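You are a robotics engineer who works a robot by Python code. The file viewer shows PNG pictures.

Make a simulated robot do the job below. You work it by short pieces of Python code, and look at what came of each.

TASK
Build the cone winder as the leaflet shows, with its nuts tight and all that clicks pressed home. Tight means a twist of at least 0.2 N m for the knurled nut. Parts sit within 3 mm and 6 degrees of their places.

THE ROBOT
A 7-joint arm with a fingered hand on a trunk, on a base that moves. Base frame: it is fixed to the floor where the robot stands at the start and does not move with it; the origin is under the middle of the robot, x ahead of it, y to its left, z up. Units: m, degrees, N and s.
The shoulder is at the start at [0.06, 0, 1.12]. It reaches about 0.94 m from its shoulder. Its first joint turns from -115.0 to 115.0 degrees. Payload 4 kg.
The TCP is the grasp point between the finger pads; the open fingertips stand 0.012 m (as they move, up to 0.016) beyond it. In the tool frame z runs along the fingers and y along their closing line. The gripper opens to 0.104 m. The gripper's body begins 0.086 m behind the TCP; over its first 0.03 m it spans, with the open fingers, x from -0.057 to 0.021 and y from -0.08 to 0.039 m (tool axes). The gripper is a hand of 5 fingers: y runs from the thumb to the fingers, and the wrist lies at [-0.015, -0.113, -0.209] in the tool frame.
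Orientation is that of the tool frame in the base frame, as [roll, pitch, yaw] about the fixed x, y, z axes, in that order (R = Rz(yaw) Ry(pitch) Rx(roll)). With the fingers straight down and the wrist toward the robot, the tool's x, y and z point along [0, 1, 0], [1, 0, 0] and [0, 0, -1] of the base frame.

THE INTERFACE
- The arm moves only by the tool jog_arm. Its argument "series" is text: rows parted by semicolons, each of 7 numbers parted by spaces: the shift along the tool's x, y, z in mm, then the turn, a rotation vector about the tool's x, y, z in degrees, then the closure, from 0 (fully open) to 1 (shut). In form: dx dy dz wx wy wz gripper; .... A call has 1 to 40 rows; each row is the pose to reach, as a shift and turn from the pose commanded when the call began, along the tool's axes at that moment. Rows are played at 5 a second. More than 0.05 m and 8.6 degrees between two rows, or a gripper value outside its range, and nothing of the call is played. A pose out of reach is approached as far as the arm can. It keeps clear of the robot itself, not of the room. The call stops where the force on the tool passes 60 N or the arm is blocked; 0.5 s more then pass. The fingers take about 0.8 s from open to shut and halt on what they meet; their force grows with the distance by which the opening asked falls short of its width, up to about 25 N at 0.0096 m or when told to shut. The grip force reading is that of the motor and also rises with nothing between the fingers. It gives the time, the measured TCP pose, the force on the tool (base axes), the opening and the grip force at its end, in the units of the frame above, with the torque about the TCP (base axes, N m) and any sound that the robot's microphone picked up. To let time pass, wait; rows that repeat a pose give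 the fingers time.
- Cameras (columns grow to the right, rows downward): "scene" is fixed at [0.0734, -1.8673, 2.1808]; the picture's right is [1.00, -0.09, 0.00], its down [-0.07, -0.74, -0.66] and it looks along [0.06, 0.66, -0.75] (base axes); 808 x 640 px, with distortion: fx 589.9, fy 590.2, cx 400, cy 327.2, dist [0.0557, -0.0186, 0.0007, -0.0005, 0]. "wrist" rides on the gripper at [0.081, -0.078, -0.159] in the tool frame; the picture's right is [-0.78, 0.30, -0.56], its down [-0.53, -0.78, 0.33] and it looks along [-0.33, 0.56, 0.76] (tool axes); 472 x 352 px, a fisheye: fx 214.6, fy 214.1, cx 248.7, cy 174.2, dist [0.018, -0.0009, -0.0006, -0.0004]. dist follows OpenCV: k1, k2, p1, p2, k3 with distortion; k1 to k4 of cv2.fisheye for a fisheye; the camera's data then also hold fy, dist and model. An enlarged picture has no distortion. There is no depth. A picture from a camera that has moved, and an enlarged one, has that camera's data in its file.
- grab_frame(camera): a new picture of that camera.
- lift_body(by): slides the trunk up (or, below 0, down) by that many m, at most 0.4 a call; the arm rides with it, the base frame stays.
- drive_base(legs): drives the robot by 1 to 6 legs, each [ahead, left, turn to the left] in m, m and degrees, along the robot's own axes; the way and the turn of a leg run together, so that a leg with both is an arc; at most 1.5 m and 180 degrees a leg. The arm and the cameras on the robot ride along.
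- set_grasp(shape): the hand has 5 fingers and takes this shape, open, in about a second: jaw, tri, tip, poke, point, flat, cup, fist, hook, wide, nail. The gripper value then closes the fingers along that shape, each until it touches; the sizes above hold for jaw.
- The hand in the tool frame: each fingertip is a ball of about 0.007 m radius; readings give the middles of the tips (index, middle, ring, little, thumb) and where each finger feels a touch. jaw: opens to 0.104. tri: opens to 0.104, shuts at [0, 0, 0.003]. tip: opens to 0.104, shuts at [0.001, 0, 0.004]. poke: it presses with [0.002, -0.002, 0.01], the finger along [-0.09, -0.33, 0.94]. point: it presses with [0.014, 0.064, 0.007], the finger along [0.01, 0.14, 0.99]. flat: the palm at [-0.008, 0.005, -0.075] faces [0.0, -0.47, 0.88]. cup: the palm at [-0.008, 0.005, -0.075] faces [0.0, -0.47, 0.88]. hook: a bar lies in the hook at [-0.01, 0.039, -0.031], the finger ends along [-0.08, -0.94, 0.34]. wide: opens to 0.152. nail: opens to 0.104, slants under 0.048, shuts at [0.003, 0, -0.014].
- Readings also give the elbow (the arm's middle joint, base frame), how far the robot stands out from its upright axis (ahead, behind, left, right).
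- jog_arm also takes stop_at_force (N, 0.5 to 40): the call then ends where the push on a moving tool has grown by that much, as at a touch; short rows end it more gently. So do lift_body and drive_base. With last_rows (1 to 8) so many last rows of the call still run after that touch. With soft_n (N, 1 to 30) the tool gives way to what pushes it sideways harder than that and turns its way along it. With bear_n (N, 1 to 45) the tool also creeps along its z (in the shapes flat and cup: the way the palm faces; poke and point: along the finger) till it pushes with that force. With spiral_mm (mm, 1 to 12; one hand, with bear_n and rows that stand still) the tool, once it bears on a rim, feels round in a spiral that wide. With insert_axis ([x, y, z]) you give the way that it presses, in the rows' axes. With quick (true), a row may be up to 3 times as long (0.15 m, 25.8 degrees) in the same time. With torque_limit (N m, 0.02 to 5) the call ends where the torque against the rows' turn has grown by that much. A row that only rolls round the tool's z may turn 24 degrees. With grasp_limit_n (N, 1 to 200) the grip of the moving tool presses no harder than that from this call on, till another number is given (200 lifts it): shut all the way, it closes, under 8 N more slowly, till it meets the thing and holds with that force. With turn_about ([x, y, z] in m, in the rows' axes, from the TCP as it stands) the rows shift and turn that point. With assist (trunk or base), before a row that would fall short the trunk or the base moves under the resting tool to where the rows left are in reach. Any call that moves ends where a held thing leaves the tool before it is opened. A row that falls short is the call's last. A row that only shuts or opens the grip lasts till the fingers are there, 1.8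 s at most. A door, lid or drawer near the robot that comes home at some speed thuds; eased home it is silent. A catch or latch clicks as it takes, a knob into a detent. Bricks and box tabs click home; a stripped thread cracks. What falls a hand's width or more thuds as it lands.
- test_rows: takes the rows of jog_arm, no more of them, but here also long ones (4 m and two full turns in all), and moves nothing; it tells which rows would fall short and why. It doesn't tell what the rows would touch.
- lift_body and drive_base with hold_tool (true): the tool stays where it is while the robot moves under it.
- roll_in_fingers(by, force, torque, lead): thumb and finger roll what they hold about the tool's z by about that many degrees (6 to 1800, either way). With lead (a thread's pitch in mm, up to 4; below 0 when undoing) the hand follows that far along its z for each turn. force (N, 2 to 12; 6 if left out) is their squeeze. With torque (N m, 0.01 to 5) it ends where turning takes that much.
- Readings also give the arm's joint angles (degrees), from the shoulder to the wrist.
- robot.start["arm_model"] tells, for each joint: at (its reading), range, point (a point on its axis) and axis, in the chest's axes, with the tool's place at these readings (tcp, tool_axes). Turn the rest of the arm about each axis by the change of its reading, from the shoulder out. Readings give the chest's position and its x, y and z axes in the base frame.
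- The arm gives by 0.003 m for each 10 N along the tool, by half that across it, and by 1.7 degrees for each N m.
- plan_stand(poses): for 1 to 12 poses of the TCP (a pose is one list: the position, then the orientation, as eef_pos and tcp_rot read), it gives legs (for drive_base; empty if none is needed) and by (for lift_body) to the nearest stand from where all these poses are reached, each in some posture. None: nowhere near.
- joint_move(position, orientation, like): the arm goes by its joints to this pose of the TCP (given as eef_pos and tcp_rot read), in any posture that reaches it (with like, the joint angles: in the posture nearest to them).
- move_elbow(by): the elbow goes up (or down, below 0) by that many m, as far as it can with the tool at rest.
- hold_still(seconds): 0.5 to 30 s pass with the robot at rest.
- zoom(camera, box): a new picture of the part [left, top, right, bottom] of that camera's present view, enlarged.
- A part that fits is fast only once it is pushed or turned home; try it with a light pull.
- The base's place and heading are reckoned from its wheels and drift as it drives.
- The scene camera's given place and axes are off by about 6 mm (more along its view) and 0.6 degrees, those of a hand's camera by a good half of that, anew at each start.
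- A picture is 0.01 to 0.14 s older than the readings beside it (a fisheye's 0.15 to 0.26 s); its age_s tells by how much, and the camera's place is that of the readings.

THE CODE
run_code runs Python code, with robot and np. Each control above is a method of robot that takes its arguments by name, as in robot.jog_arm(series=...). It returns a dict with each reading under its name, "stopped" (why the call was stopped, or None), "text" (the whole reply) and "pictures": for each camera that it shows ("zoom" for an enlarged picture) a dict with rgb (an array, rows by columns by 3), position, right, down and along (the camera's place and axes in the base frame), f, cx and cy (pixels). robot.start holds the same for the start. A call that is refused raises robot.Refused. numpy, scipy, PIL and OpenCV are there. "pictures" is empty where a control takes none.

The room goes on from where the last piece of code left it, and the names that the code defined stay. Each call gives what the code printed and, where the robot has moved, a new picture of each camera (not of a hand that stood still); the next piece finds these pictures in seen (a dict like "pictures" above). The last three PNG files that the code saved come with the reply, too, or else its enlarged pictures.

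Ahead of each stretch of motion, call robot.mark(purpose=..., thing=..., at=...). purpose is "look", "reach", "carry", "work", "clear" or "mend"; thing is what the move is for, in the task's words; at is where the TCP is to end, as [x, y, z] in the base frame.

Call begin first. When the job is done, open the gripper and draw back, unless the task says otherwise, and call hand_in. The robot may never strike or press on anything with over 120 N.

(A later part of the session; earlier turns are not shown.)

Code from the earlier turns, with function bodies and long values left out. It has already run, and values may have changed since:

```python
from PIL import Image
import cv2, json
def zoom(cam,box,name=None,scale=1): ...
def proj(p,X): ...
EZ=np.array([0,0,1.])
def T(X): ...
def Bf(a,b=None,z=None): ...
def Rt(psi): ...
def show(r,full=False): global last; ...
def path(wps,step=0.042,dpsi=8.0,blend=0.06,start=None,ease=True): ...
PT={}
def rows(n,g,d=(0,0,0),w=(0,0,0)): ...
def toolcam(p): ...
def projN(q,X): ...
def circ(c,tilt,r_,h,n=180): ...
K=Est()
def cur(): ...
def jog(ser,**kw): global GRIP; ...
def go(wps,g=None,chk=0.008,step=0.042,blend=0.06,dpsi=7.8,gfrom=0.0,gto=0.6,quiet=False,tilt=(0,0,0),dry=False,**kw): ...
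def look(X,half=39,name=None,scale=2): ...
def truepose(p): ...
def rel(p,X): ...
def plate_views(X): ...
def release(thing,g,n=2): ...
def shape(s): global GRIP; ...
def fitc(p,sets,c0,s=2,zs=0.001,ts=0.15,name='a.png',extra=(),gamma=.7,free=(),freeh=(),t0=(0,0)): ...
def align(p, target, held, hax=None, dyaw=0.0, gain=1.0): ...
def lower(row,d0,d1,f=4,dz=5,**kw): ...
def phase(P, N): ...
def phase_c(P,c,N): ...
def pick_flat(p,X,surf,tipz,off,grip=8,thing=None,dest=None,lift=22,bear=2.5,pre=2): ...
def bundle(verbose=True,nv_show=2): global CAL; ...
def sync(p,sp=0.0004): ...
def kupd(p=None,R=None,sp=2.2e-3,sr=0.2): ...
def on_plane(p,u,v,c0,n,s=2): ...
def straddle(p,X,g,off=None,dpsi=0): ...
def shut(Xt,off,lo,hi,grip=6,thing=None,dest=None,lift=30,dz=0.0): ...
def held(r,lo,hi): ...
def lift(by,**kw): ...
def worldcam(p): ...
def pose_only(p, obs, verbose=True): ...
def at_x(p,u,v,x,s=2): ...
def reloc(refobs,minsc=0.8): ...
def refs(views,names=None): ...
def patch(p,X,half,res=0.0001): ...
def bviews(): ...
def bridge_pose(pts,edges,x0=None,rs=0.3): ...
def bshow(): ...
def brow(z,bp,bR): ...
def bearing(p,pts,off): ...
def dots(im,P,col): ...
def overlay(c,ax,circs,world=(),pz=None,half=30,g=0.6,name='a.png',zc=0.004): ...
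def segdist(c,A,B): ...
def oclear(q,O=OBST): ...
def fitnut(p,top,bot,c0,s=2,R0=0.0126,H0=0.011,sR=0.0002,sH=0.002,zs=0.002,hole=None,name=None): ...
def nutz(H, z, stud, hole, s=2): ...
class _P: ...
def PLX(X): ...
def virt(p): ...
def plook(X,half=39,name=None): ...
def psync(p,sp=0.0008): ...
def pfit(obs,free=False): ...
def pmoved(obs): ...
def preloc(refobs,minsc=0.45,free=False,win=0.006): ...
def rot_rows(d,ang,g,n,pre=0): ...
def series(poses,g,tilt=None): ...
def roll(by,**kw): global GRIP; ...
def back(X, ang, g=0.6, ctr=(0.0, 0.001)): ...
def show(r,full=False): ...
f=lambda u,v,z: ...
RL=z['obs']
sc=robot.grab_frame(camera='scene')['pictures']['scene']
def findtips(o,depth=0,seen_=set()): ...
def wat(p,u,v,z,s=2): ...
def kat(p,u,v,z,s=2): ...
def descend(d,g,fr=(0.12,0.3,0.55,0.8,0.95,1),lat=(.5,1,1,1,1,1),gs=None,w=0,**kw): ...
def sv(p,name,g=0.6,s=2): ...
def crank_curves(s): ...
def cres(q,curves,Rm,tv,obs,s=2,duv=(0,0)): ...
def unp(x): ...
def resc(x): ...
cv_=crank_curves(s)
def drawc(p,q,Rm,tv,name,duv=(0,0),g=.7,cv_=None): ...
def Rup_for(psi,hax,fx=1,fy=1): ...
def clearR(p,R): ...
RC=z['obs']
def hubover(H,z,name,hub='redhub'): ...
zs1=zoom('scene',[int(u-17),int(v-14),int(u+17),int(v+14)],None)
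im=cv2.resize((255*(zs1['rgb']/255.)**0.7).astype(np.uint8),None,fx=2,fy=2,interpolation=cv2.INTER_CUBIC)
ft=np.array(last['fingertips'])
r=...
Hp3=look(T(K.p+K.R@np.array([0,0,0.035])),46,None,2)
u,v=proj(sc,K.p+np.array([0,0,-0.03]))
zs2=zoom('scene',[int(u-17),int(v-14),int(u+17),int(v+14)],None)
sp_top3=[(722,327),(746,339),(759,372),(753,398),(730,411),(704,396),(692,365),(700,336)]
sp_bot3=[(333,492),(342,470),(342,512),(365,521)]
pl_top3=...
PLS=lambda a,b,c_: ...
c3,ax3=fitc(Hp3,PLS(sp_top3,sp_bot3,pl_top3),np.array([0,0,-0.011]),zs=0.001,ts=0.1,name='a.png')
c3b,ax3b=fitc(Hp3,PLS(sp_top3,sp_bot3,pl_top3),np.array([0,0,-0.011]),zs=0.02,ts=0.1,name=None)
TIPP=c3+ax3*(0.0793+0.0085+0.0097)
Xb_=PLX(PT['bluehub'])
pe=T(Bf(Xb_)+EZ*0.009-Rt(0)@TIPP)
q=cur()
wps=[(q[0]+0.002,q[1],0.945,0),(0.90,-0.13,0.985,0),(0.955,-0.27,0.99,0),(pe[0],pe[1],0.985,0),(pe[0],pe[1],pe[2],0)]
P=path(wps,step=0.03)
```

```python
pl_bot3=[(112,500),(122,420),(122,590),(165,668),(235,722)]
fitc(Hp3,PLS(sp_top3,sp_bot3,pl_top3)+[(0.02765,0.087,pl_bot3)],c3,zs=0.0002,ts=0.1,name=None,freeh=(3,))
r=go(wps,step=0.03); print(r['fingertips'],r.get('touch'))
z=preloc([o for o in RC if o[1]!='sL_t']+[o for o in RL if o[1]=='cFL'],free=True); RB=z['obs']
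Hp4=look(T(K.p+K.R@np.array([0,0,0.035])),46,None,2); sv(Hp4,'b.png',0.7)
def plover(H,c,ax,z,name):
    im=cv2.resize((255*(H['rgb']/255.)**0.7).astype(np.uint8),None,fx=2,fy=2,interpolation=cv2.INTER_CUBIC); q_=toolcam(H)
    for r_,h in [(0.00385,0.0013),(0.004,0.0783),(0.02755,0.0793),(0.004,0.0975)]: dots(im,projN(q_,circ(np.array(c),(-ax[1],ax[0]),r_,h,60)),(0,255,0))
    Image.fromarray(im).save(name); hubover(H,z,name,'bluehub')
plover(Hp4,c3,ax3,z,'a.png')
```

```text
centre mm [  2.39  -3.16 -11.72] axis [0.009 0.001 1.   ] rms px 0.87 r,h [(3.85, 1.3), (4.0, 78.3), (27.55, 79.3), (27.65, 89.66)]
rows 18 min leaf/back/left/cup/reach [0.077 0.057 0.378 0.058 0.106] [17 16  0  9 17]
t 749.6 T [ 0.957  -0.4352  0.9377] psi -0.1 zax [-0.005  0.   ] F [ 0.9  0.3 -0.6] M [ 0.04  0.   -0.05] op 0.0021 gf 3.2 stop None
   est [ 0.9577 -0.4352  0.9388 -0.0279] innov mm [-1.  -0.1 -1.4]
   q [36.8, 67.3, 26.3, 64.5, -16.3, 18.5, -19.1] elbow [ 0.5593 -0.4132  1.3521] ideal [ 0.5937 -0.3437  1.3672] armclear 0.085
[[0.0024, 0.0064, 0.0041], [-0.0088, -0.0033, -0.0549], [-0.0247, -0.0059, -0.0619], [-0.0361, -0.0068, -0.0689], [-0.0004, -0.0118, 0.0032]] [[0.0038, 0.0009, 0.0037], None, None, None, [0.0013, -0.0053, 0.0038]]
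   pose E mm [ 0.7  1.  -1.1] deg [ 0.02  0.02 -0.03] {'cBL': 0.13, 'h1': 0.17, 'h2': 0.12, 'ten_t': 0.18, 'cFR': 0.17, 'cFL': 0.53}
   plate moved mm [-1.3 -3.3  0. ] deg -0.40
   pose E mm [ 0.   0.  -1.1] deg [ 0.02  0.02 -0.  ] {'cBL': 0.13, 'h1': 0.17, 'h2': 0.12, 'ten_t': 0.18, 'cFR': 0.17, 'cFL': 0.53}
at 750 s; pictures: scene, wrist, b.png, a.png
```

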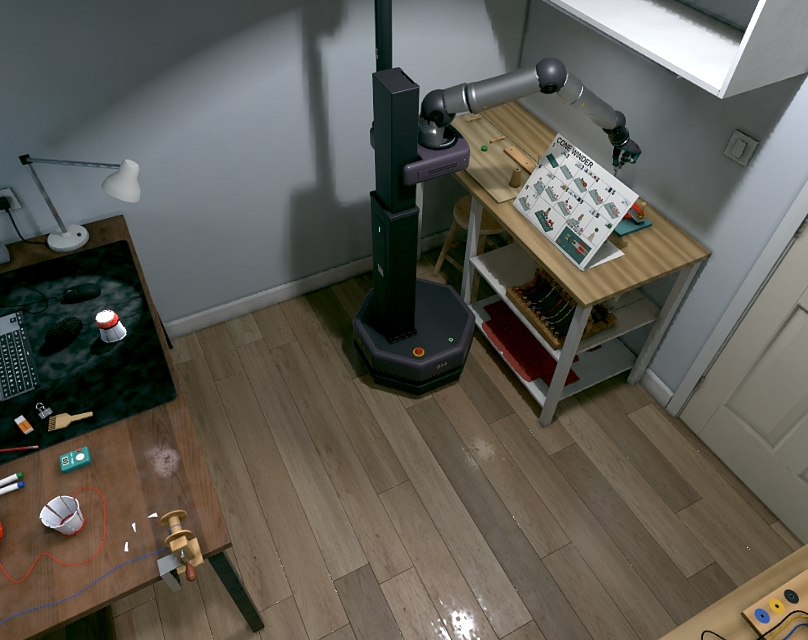

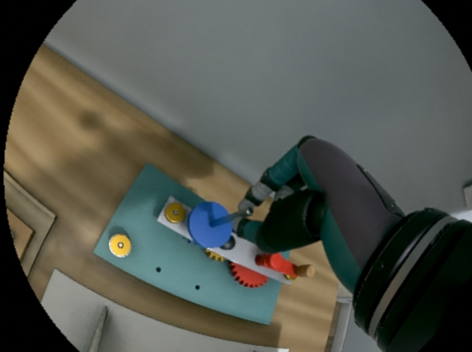

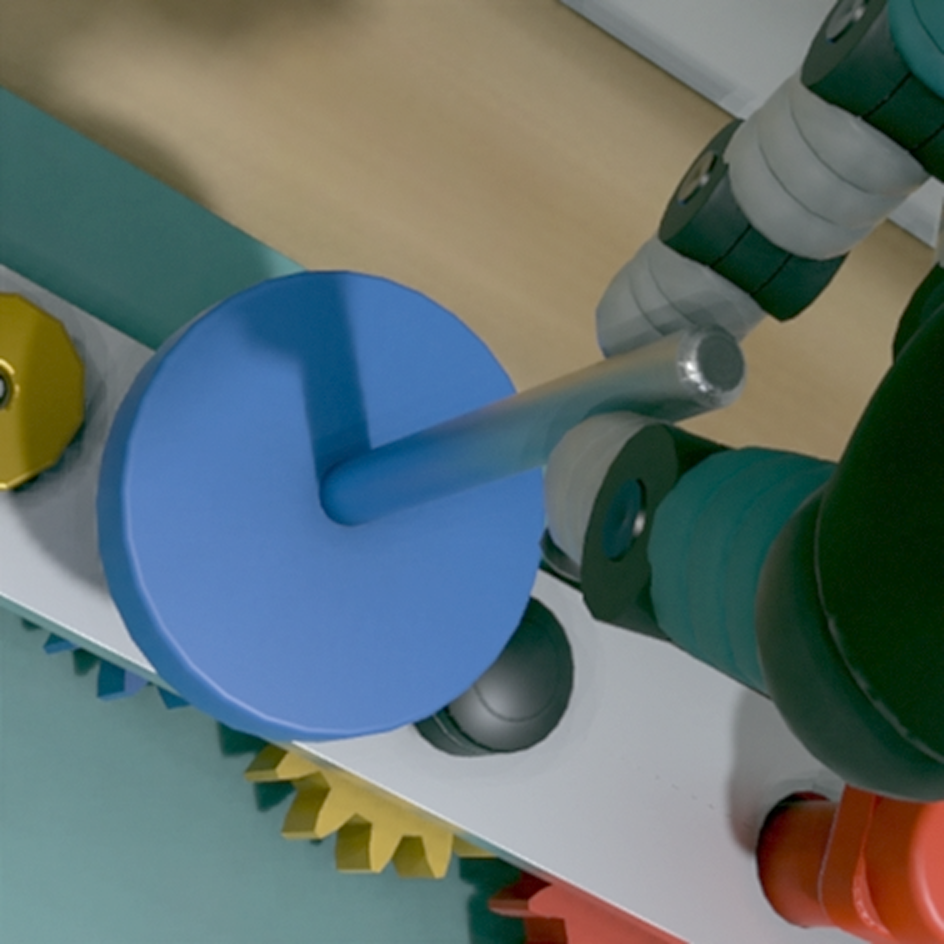

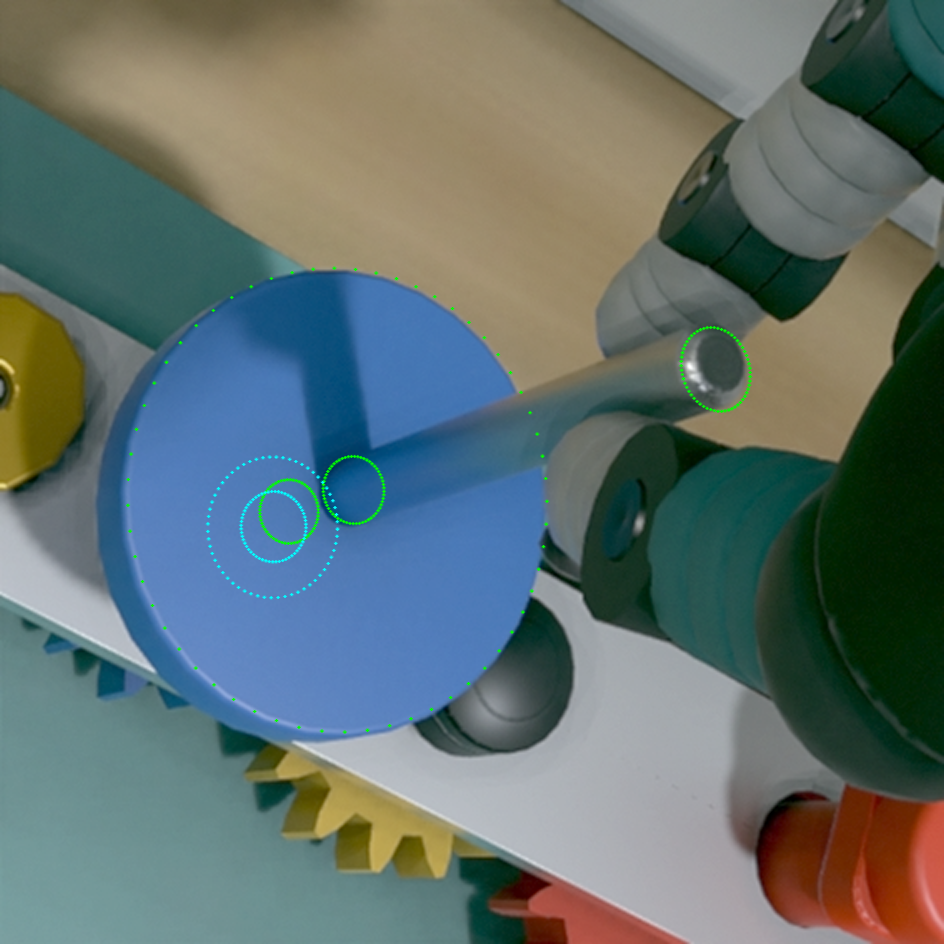

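```python
sp_top4=[(708,326),(732,338),(745,371),(739,398),(716,410),(690,395),(678,364),(686,335)]
sp_bot4=[(320,495),(329,472),(329,515),(352,525)]
pl_top4=[(328,270),(388,279),(448,309),(498,362),(536,572),(498,652),(448,702),(388,729),(318,734),(248,709),(183,653),(139,573),(125,483),(147,388),(197,321),(258,284)]
c4,ax4=fitc(Hp4,PLS(sp_top4,sp_bot4,pl_top4),c3,zs=0.001,ts=0.1,name='a.png')
TIPP=c4+ax4*0.0993; print(TIPP*1000); row=align(z,PT['bluehub'],TIPP)
Hk=look(PLX(PT['redhub'])+np.array([0,-0.02,0.01]),36,None,2)
t_,R_=truepose(z); 
drawc(Hk,toolcam(Hk),R_.T@Rt(0),rel(z,PT['redhub']+np.array([0,0,0.019])),'b.png',cv_=cv_)
```

```text
centre mm [  2.68  -3.14 -11.55] axis [ 0.006 -0.003  1.   ] rms px 0.70 r,h [(3.85, 1.3), (4.0, 78.3), (27.55, 79.3)]
[ 3.2756 -3.4064 87.7496]
gap 4.9 row at entry -1.13 -0.16 4.89 0.00 0.00 0.00 1.0000
at 750 s; pictures: a.png, b.png
```

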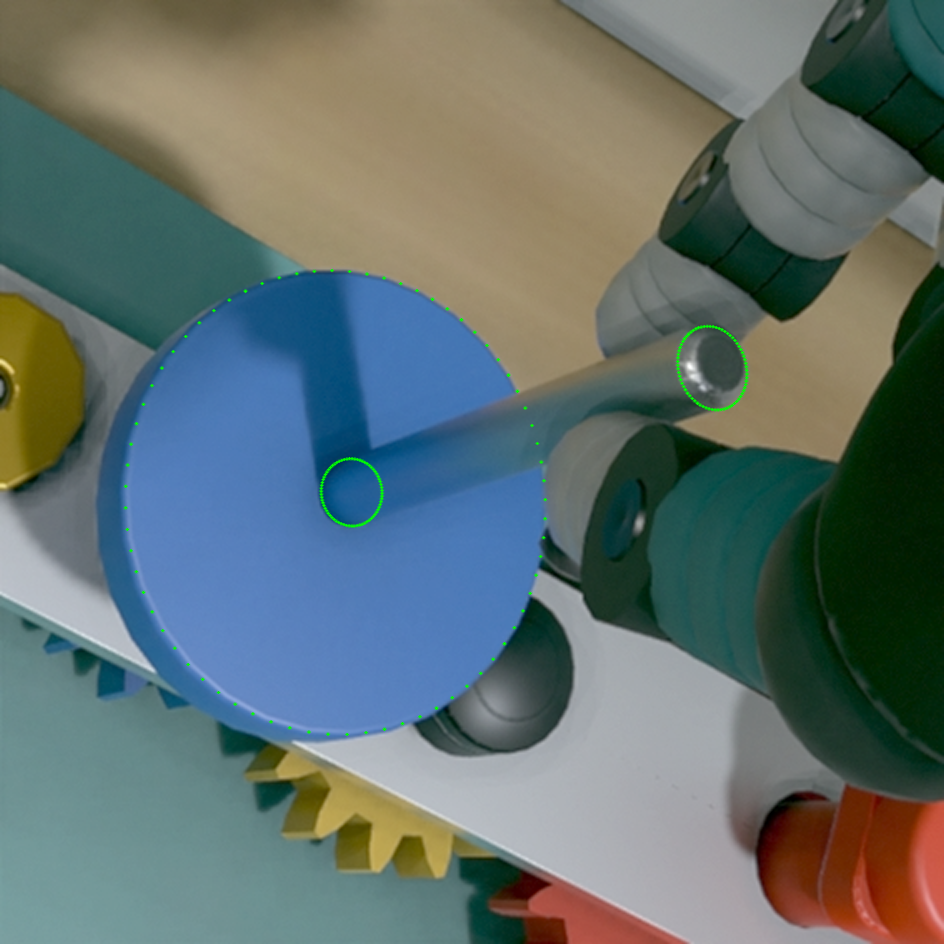

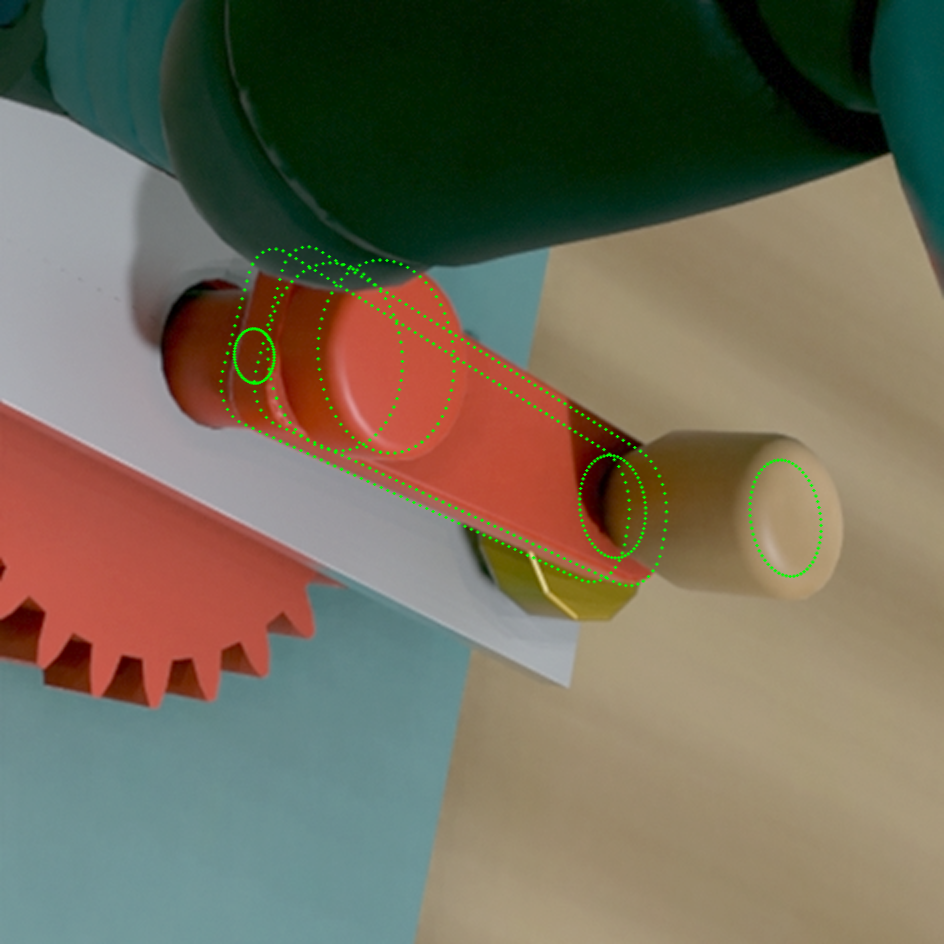

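```python
r=jog(row(-3)+';'+row(-1.8)); 
z=preloc(RB); row=align(z,PT['bluehub'],TIPP)
Hp5=look(T(K.p+K.R@np.array([0,0,0.035])),46,None,2); plover(Hp5,c4,ax4,z,'a.png')
```

```text
t 750.4 T [ 0.9578 -0.4351  0.9353] psi -0.1 zax [-0.005  0.   ] F [-0.4 -0.4  0.4] M [ 0.01 -0.02 -0.04] op 0.0021 gf 3.1 stop None
   est [ 0.958  -0.436   0.934   0.0095] innov mm [-0.2  1.   1.5]
   pose E mm [ 0.3 -0.3  1. ] deg [0.   0.02 0.03] {'cBL': 0.14, 'h1': 0.1, 'h2': 0.19, 'ten_t': 0.13, 'cFR': 0.11, 'cFL': 0.39}
gap 3.4 row at entry -0.51 -0.10 3.41 0.00 0.00 0.00 1.0000
at 750 s; pictures: scene, wrist, a.png
```

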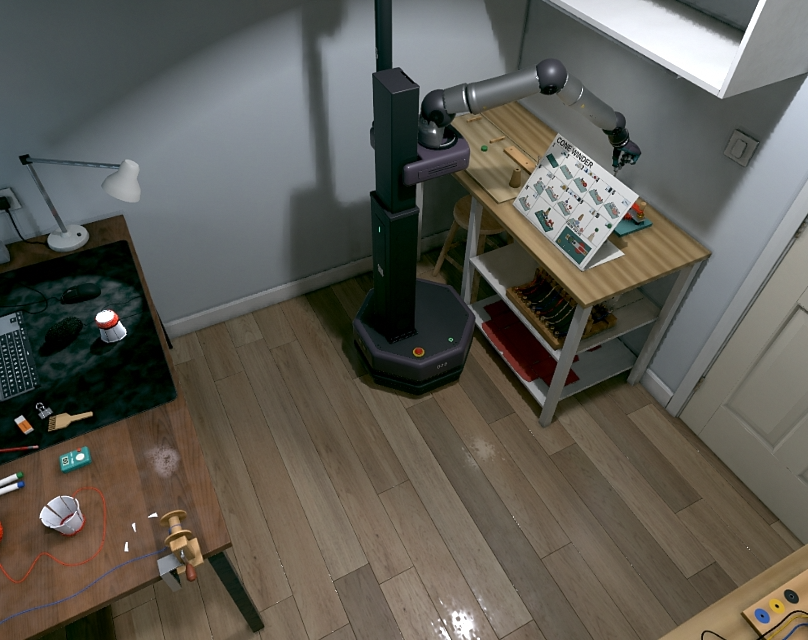

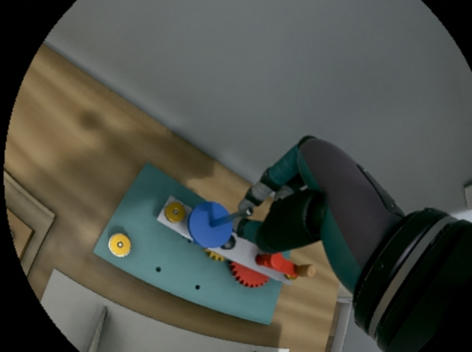

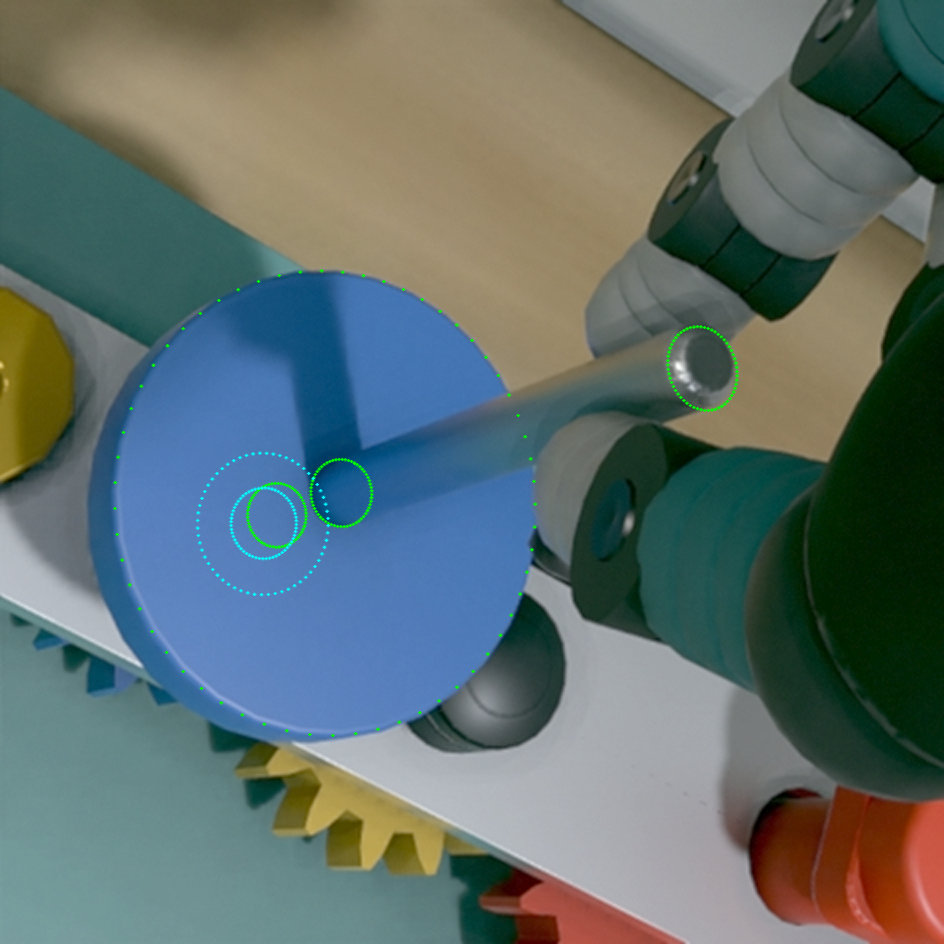

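```python
robot.mark(purpose='work',thing='platter with spindle',at=(K.p-EZ*0.014).tolist())
r=lower(row,-1.0,13.5,f=6,dz=3.0); print(r['fingertips'],r.get('touch'))
z=preloc(RB); row=align(z,PT['bluehub'],TIPP)
Hp5=look(T(K.p+K.R@np.array([0,0,0.035])),46,None,2); plover(Hp5,c4,ax4,z,'a.png')
```

```text
t 752.2 T [ 0.9574 -0.4367  0.9192] psi -0.1 zax [-0.003  0.   ] F [-1.4  0.2  3.5] M [ 0.02 -0.02 -0.02] op 0.003 gf 7.1 stop None
   EXTRA {'heard': 'snap'}
   est [ 0.9581 -0.4363  0.9186  0.0153] innov mm [-0.8 -0.4  0.7]
[[0.0015, 0.0068, 0.004], [-0.0084, -0.0021, -0.0545], [-0.0247, -0.0059, -0.0619], [-0.0361, -0.0068, -0.0689], [-0.0003, -0.0106, 0.0025]] [[0.0022, 0.002, 0.0039], None, None, None, [0.0017, -0.0061, 0.0031]]
   pose E mm [-1.1 -0.6 -0.2] deg [-0.    0.03 -0.02] {'cBL': 0.22, 'h1': 0.1, 'h2': 0.17, 'ten_t': 0.19, 'cFR': 0.11, 'cFL': 0.35}
gap -12.4 row at entry 0.21 -0.33 -12.39 0.00 0.00 0.00 1.0000
at 752 s; pictures: scene, wrist, a.png
```

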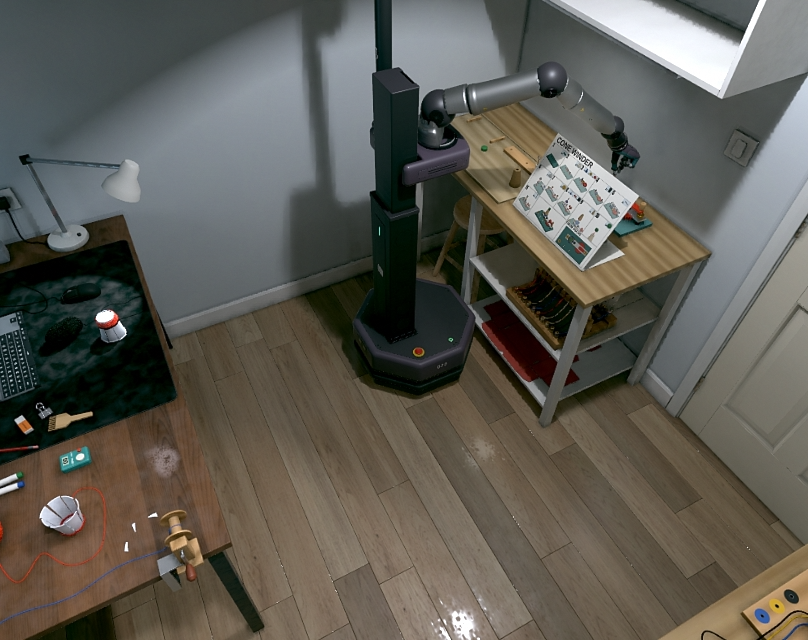

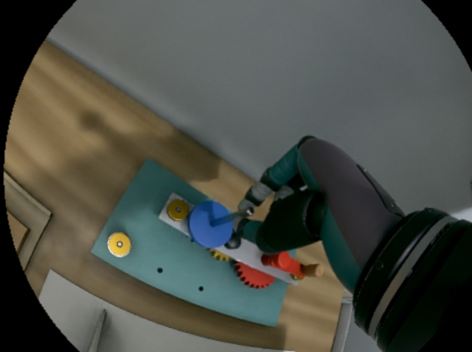

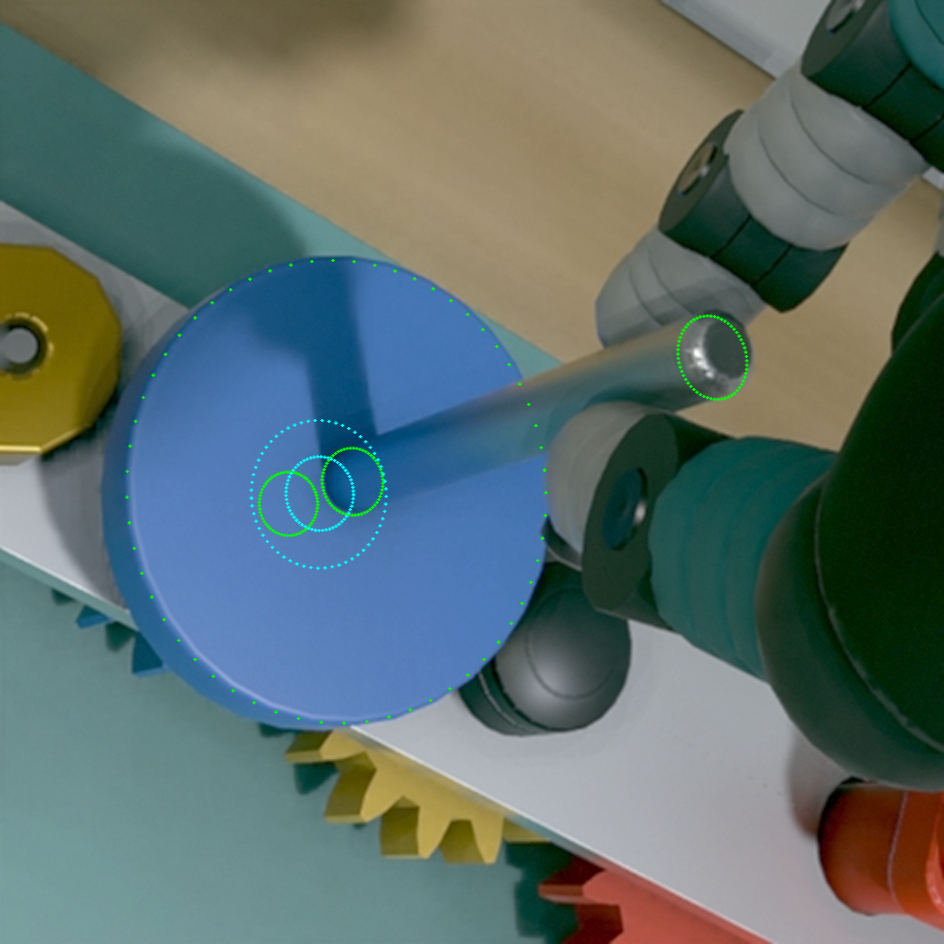

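```python
PT['spin_t']=np.array([0.9553,-0.4294,0.932])
Xc=PT['conetop']+np.array([0.0,0.0,0.0]); print(Xc)
q=cur()
for ps in (0,15,-15):
    wps=[(q[0],q[1],0.985,0),(0.945,-0.25,0.99,0),(0.86,-0.165,0.98,ps/2),(Xc[0],Xc[1]+0.005,0.955,ps),(Xc[0],Xc[1],0.85,ps)]
    go(wps,g=0.55,dry=True)
```

```text
[ 0.6965 -0.1872  0.8568]
rows 16 min leaf/back/left/cup/reach [0.038 0.057 0.446 0.061 0.105] [14  0  9  4  0]
every row is in reach
fingertips at the last pose, as now bent (base frame): [[0.721, 0.084, 0.845], [0.716, 0.071, 0.903], [0.72, 0.055, 0.911], [0.723, 0.044, 0.917], [0.706, 0.076, 0.846]]
rows 16 min leaf/back/left/cup/reach [0.041 0.057 0.46  0.061 0.105] [15  0  9  4  0]
every row is in reach
fingertips at the last pose, as now bent (base frame): [[0.72, 0.085, 0.845], [0.719, 0.071, 0.903], [0.726, 0.057, 0.911], [0.732, 0.047, 0.917], [0.707, 0.074, 0.846]]
rows 16 min leaf/back/left/cup/reach [0.033 0.057 0.435 0.061 0.105] [14  0  9  4  0]
every row is in reach
fingertips at the last pose, as now bent (base frame): [[0.722, 0.082, 0.845], [0.714, 0.071, 0.903], [0.713, 0.055, 0.911], [0.713, 0.044, 0.917], [0.705, 0.079, 0.846]]
at 752 s; pictures: scene, wrist
```

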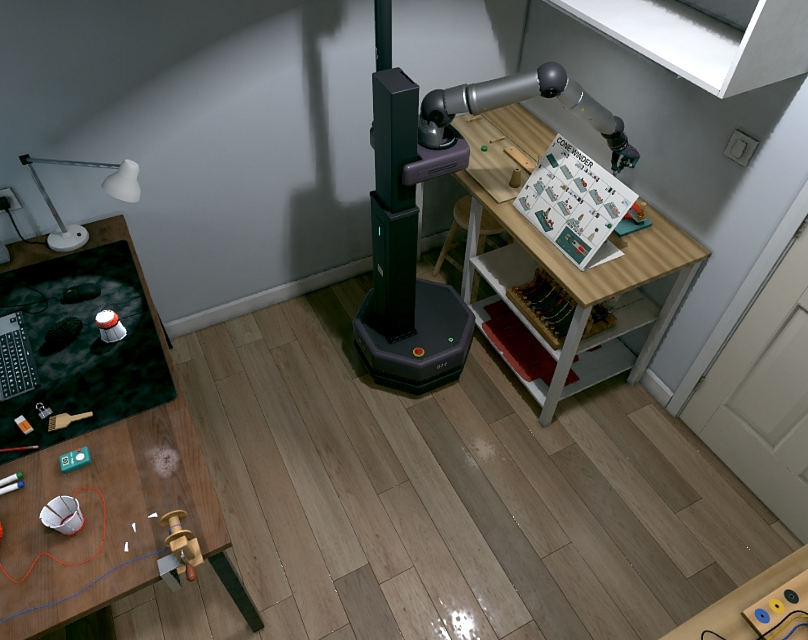

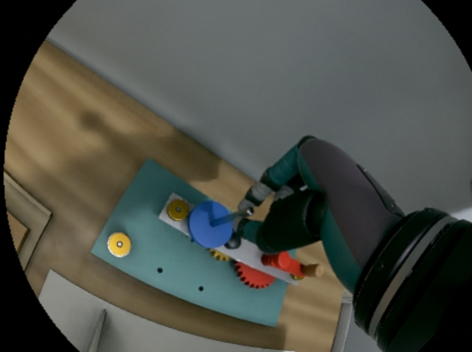

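```python
q=cur(); robot.mark(purpose='clear',thing='platter with spindle',at=Bf(q[0],q[1],q[2]+0.06).tolist())
r=jog('0 0 -1 0 0 0 0.75; 0 0 -1.5 0 0 0 0.68')
robot.mark(purpose='reach',thing='cone',at=Bf(Xc[0],Xc[1],0.853).tolist())
q=cur(); wps=[(q[0],q[1],0.99,0),(0.945,-0.25,0.99,0),(0.86,-0.165,0.98,0),(Xc[0],Xc[1]+0.003,0.955,0),(Xc[0],Xc[1],0.854,0)]
r=go(wps,g=0.5,blend=0.045,gfrom=0.2,gto=0.7); print(r['fingertips'],r.get('touch'))
Hq1=look(T(K.p+K.R@np.array([0,0,0.03])),46,None,2); sv(Hq1,'a.png',0.7)
u,v=proj(sc,K.p+np.array([0,0,-0.03]))
zs3=zoom('scene',[int(u-17),int(v-14),int(u+17),int(v+14)],None); sv(zs3,'b.png',0.7)
```

```text
t 753.7 T [ 0.9591 -0.437   0.9185] psi -0.1 zax [-0.005  0.   ] F [-0.1 -0.4  0.2] M [ 0.03 -0.02 -0.02] op 0.0317 gf 0.0 stop None
   est [ 0.9584 -0.4365  0.9208 -0.0089] innov mm [ 0.8 -0.6 -2.6]
rows 17 min leaf/back/left/cup/reach [0.038 0.057 0.447 0.06  0.105] [15  0  9  5  0]
t 757.8 T [ 0.6938 -0.1867  0.8546] psi -0.1 zax [-0.002 -0.002] F [ 0.2 -0.1 -0.3] M [-0.02 -0.01 -0.03] op 0.0502 gf 0.1 stop None
   est [ 0.6959 -0.187   0.8541 -0.0333] innov mm [-2.8  0.5  0.6]
   q [-14.6, 56.6, -10.8, 126.2, -3.3, -38.8, 14.8] elbow [ 0.5842 -0.1426  1.409 ] ideal [ 0.5936 -0.2013  1.413 ] armclear 0.152
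[[-0.0002, 0.0316, 0.0042], [-0.0078, -0.0043, -0.0471], [-0.0251, -0.0063, -0.0552], [-0.0363, -0.0073, -0.0621], [-0.0004, -0.0338, 0.0029]] None
at 758 s; pictures: scene, wrist, a.png, b.png
```

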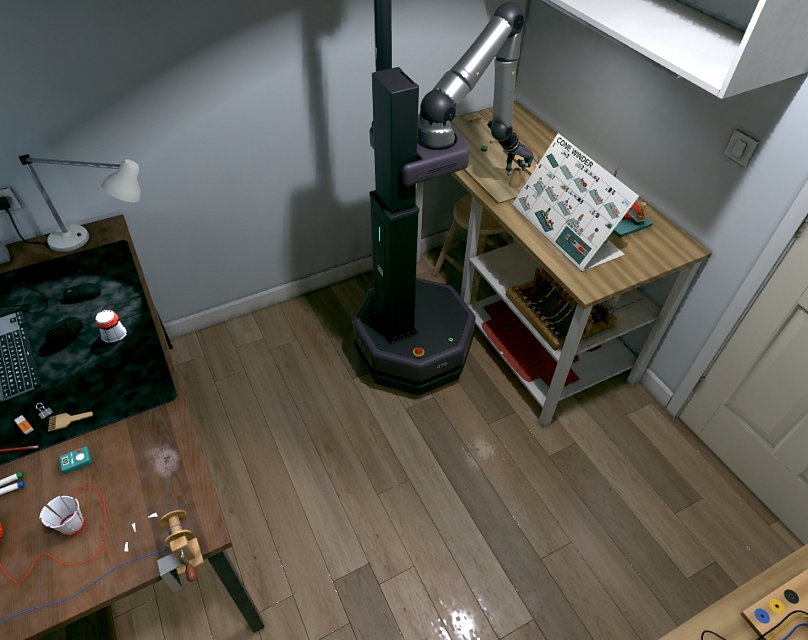

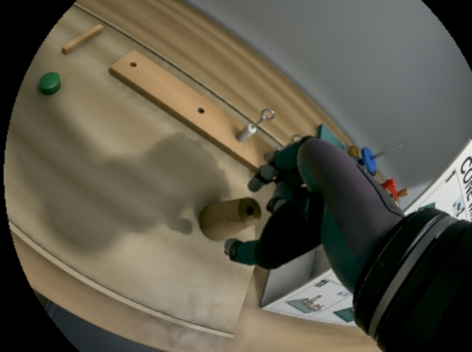

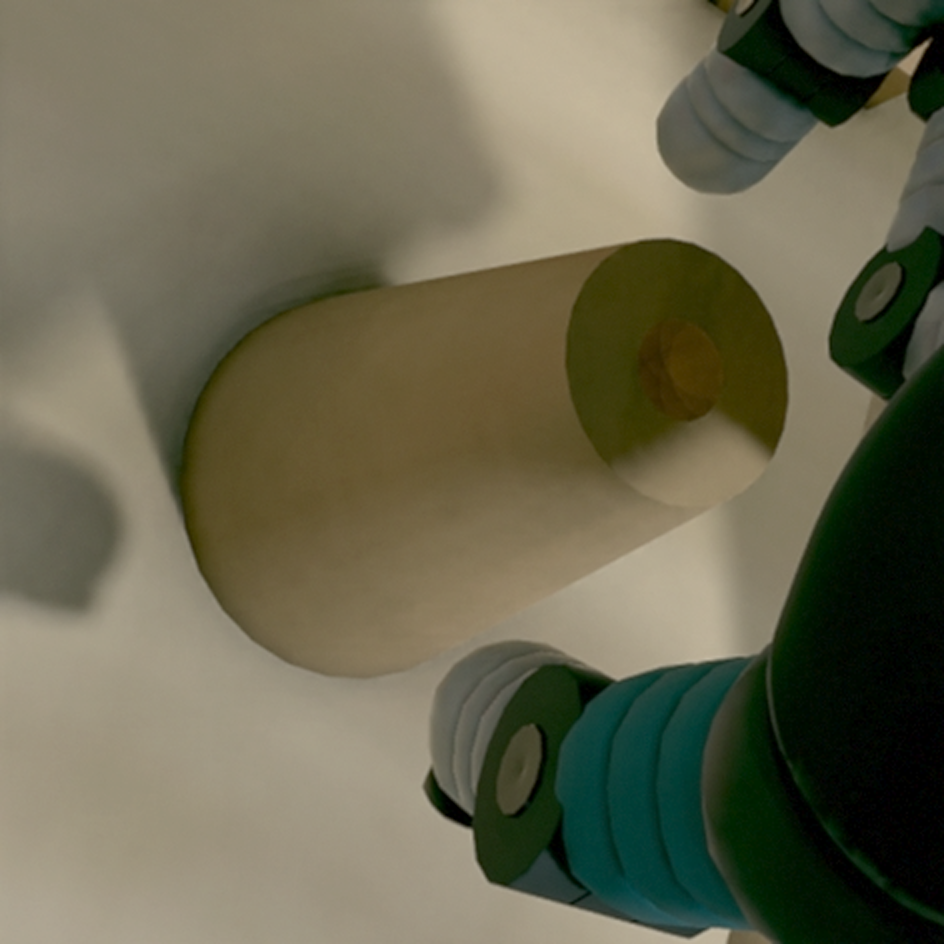

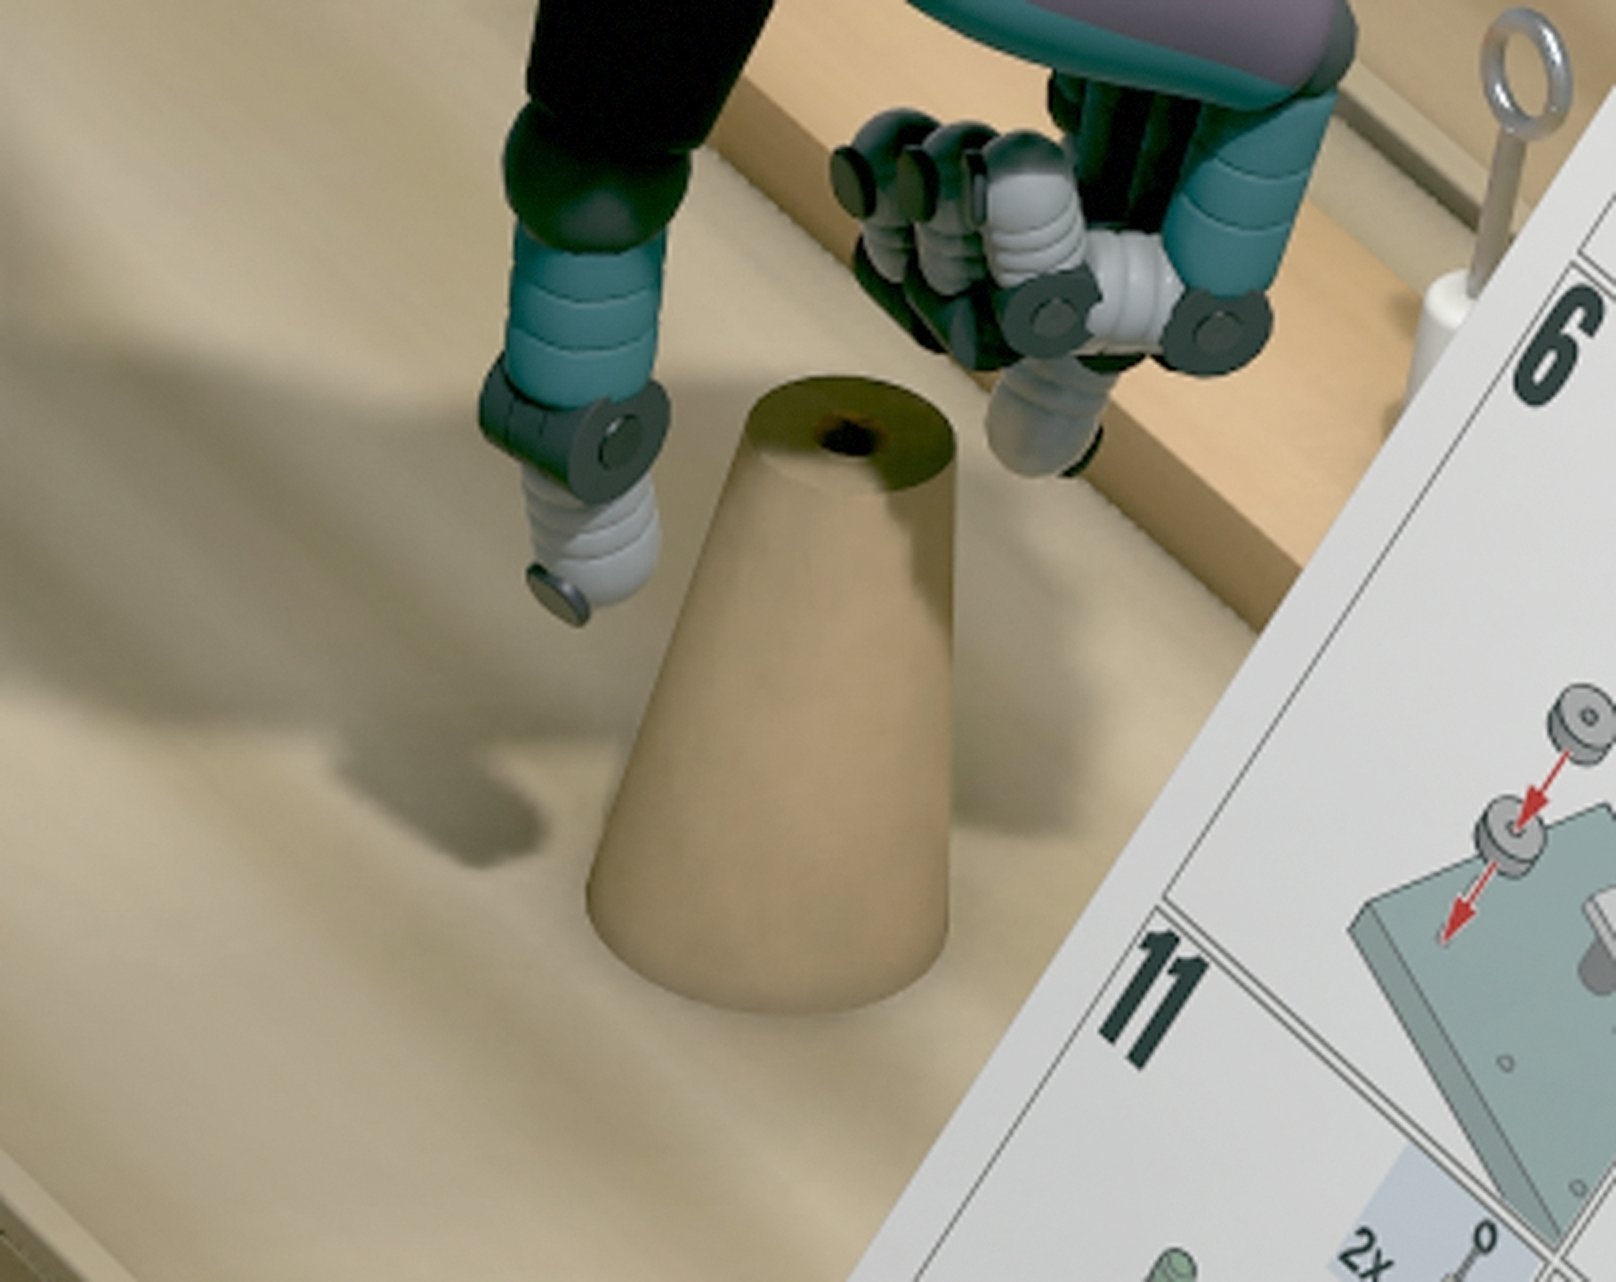

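```python
cn_top=[(665,238),(715,255),(760,302),(786,370),(782,435),(755,482),(700,508),(650,496),(605,460),(574,400),(567,335),(585,280),(622,246)]
cn_bot=[(330,295),(260,325),(205,385),(182,470),(195,555),(240,630),(300,668),(360,678)]
v_=K.R.T@(-EZ); ft=np.array(last['fingertips'])
print('index',projN(zs3,K.p+K.R@ft[0])*2,'thumb',projN(zs3,K.p+K.R@ft[4])*2)
for zt in (-0.008,-0.006,-0.004,-0.002):
    c,ax=fitc(Hq1,[(0.012,0,cn_top),(0.022,0.07,cn_bot)],np.array([0,0,zt]),zs=0.0001,ts=0.001,name='a.png',free=(0,1),freeh=(1,),t0=(-v_[1],v_[0]))
    print('   scene',projN(zs3,K.p+K.R@c)*2,T(K.p+K.R@c))
Hs=look(PLX(PT['bluehub'])+np.array([0,-0.03,0.02]),40,None,2); sv(Hs,'b.png',0.7)
```

```text
index [1052.0981  414.1644] thumb [616.6442 541.716 ]
centre mm [ 1.85 -1.2  -8.  ] axis [0.001 0.001 1.   ] rms px 0.67 r,h [(12.47, 0.0), (22.32, 66.91)]
   scene [838.5346 388.7732] [ 0.6946 -0.1851  0.862 ]
centre mm [ 0.8  -0.17 -6.  ] axis [0.001 0.001 1.   ] rms px 0.67 r,h [(12.64, 0.0), (22.61, 67.79)]
   scene [847.9459 404.8971] [ 0.6956 -0.1862  0.86  ]
centre mm [-0.26  0.87 -4.  ] axis [0.001 0.001 1.   ] rms px 0.67 r,h [(12.8, 0.0), (22.91, 68.67)]
   scene [857.3477 421.0045] [ 0.6967 -0.1872  0.858 ]
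centre mm [-1.32  1.9  -2.  ] axis [0.001 0.001 1.   ] rms px 0.67 r,h [(12.97, 0.0), (23.2, 69.55)]
   scene [866.7399 437.0956] [ 0.6977 -0.1883  0.856 ]
at 758 s; pictures: a.png, b.png
```

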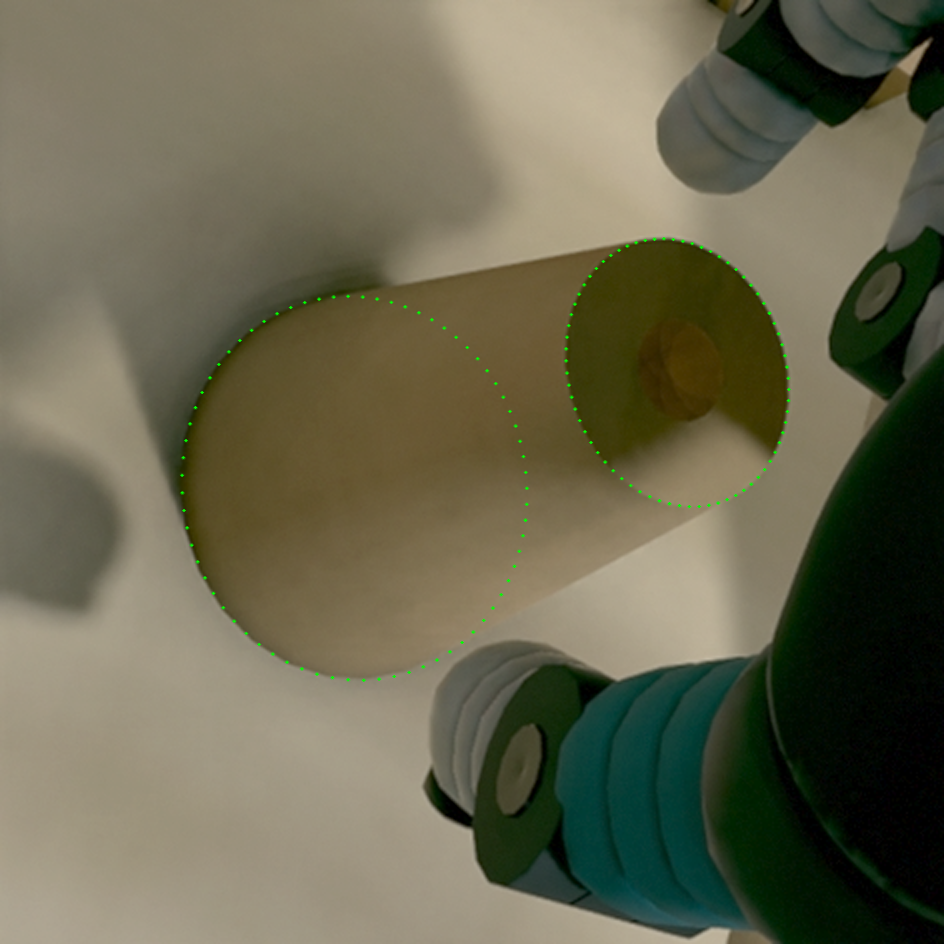

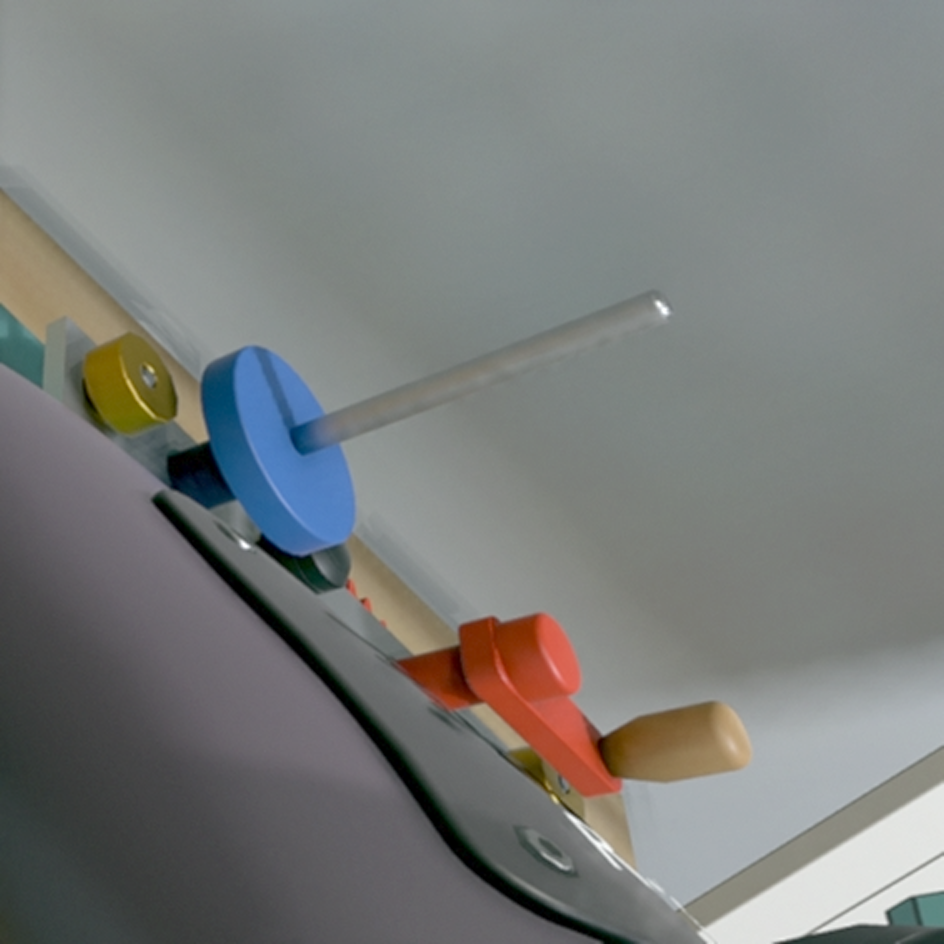

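```python
r=jog('0 1.3 3 0 0 0 0.6; '+rows(2,1.0,(0,1.3,3)),grasp_limit_n=7); print(r['fingertips'],r.get('touch'),held(r,0.02,0.034))
Hq2=look(T(K.p+K.R@np.array([0,0,0.03])),46,None,2); sv(Hq2,'a.png',0.7)
Xt=PLX(PT['spin_t']); pe=np.array([Xt[0]+0.001,Xt[1],Xt[2]+0.0625+0.013]); print(pe)
q=cur(); wps=[(q[0],q[1],0.93,0),(0.76,-0.17,0.99,0),(0.92,-0.19,1.02,0),(0.956,-0.30,1.03,0),(pe[0],pe[1]+0.01,1.03,0),(pe[0],pe[1],pe[2],0)]
go(wps,dry=True,step=0.034,blend=0.05); P=path(wps,step=0.034,blend=0.05); print(np.round(P[:,:3],3))
```

```text
t 760.8 T [ 0.6962 -0.1881  0.8506] psi -0.0 zax [-0.    -0.002] F [0.1 0.2 0.6] M [ 0.04  0.01 -0.02] op 0.0233 gf 7.2 stop None
   est [ 0.6969 -0.1872  0.8509  0.0136] innov mm [-0.9 -1.2 -0.4]
[[-0.0001, 0.0192, 0.0034], [-0.0086, -0.0019, -0.059], [-0.0254, -0.0035, -0.0645], [-0.0368, -0.0054, -0.0693], [0.0002, -0.0195, 0.0024]] [[-0.0001, 0.014, 0.0048], None, None, None, [0.0015, -0.0138, 0.0044]] True
[ 0.9553 -0.4329  1.0075]
rows 19 min leaf/back/left/cup/reach [0.037 0.059 0.45  0.04  0.114] [ 1 14  5 13 18]
every row is in reach
fingertips at the last pose, as now bent (base frame): [[1.065, -0.046, 1.003], [1.049, -0.061, 1.066], [1.053, -0.078, 1.071], [1.056, -0.09, 1.076], [1.029, -0.06, 1.004]]
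[[ 0.697 -0.187  0.866]
 [ 0.697 -0.187  0.894]
 [ 0.704 -0.185  0.926]
 [ 0.722 -0.18   0.953]
 [ 0.746 -0.175  0.974]
 [ 0.776 -0.174  0.99 ]
 [ 0.807 -0.176  0.999]
 [ 0.839 -0.18   1.005]
 [ 0.872 -0.184  1.011]
 [ 0.902 -0.194  1.017]
 [ 0.926 -0.216  1.022]
 [ 0.939 -0.247  1.025]
 [ 0.948 -0.278  1.028]
 [ 0.953 -0.311  1.029]
 [ 0.956 -0.344  1.03 ]
 [ 0.956 -0.377  1.03 ]
 [ 0.955 -0.41   1.028]
 [ 0.955 -0.429  1.017]
 [ 0.955 -0.433  1.008]]
at 761 s; pictures: scene, wrist, a.png
```

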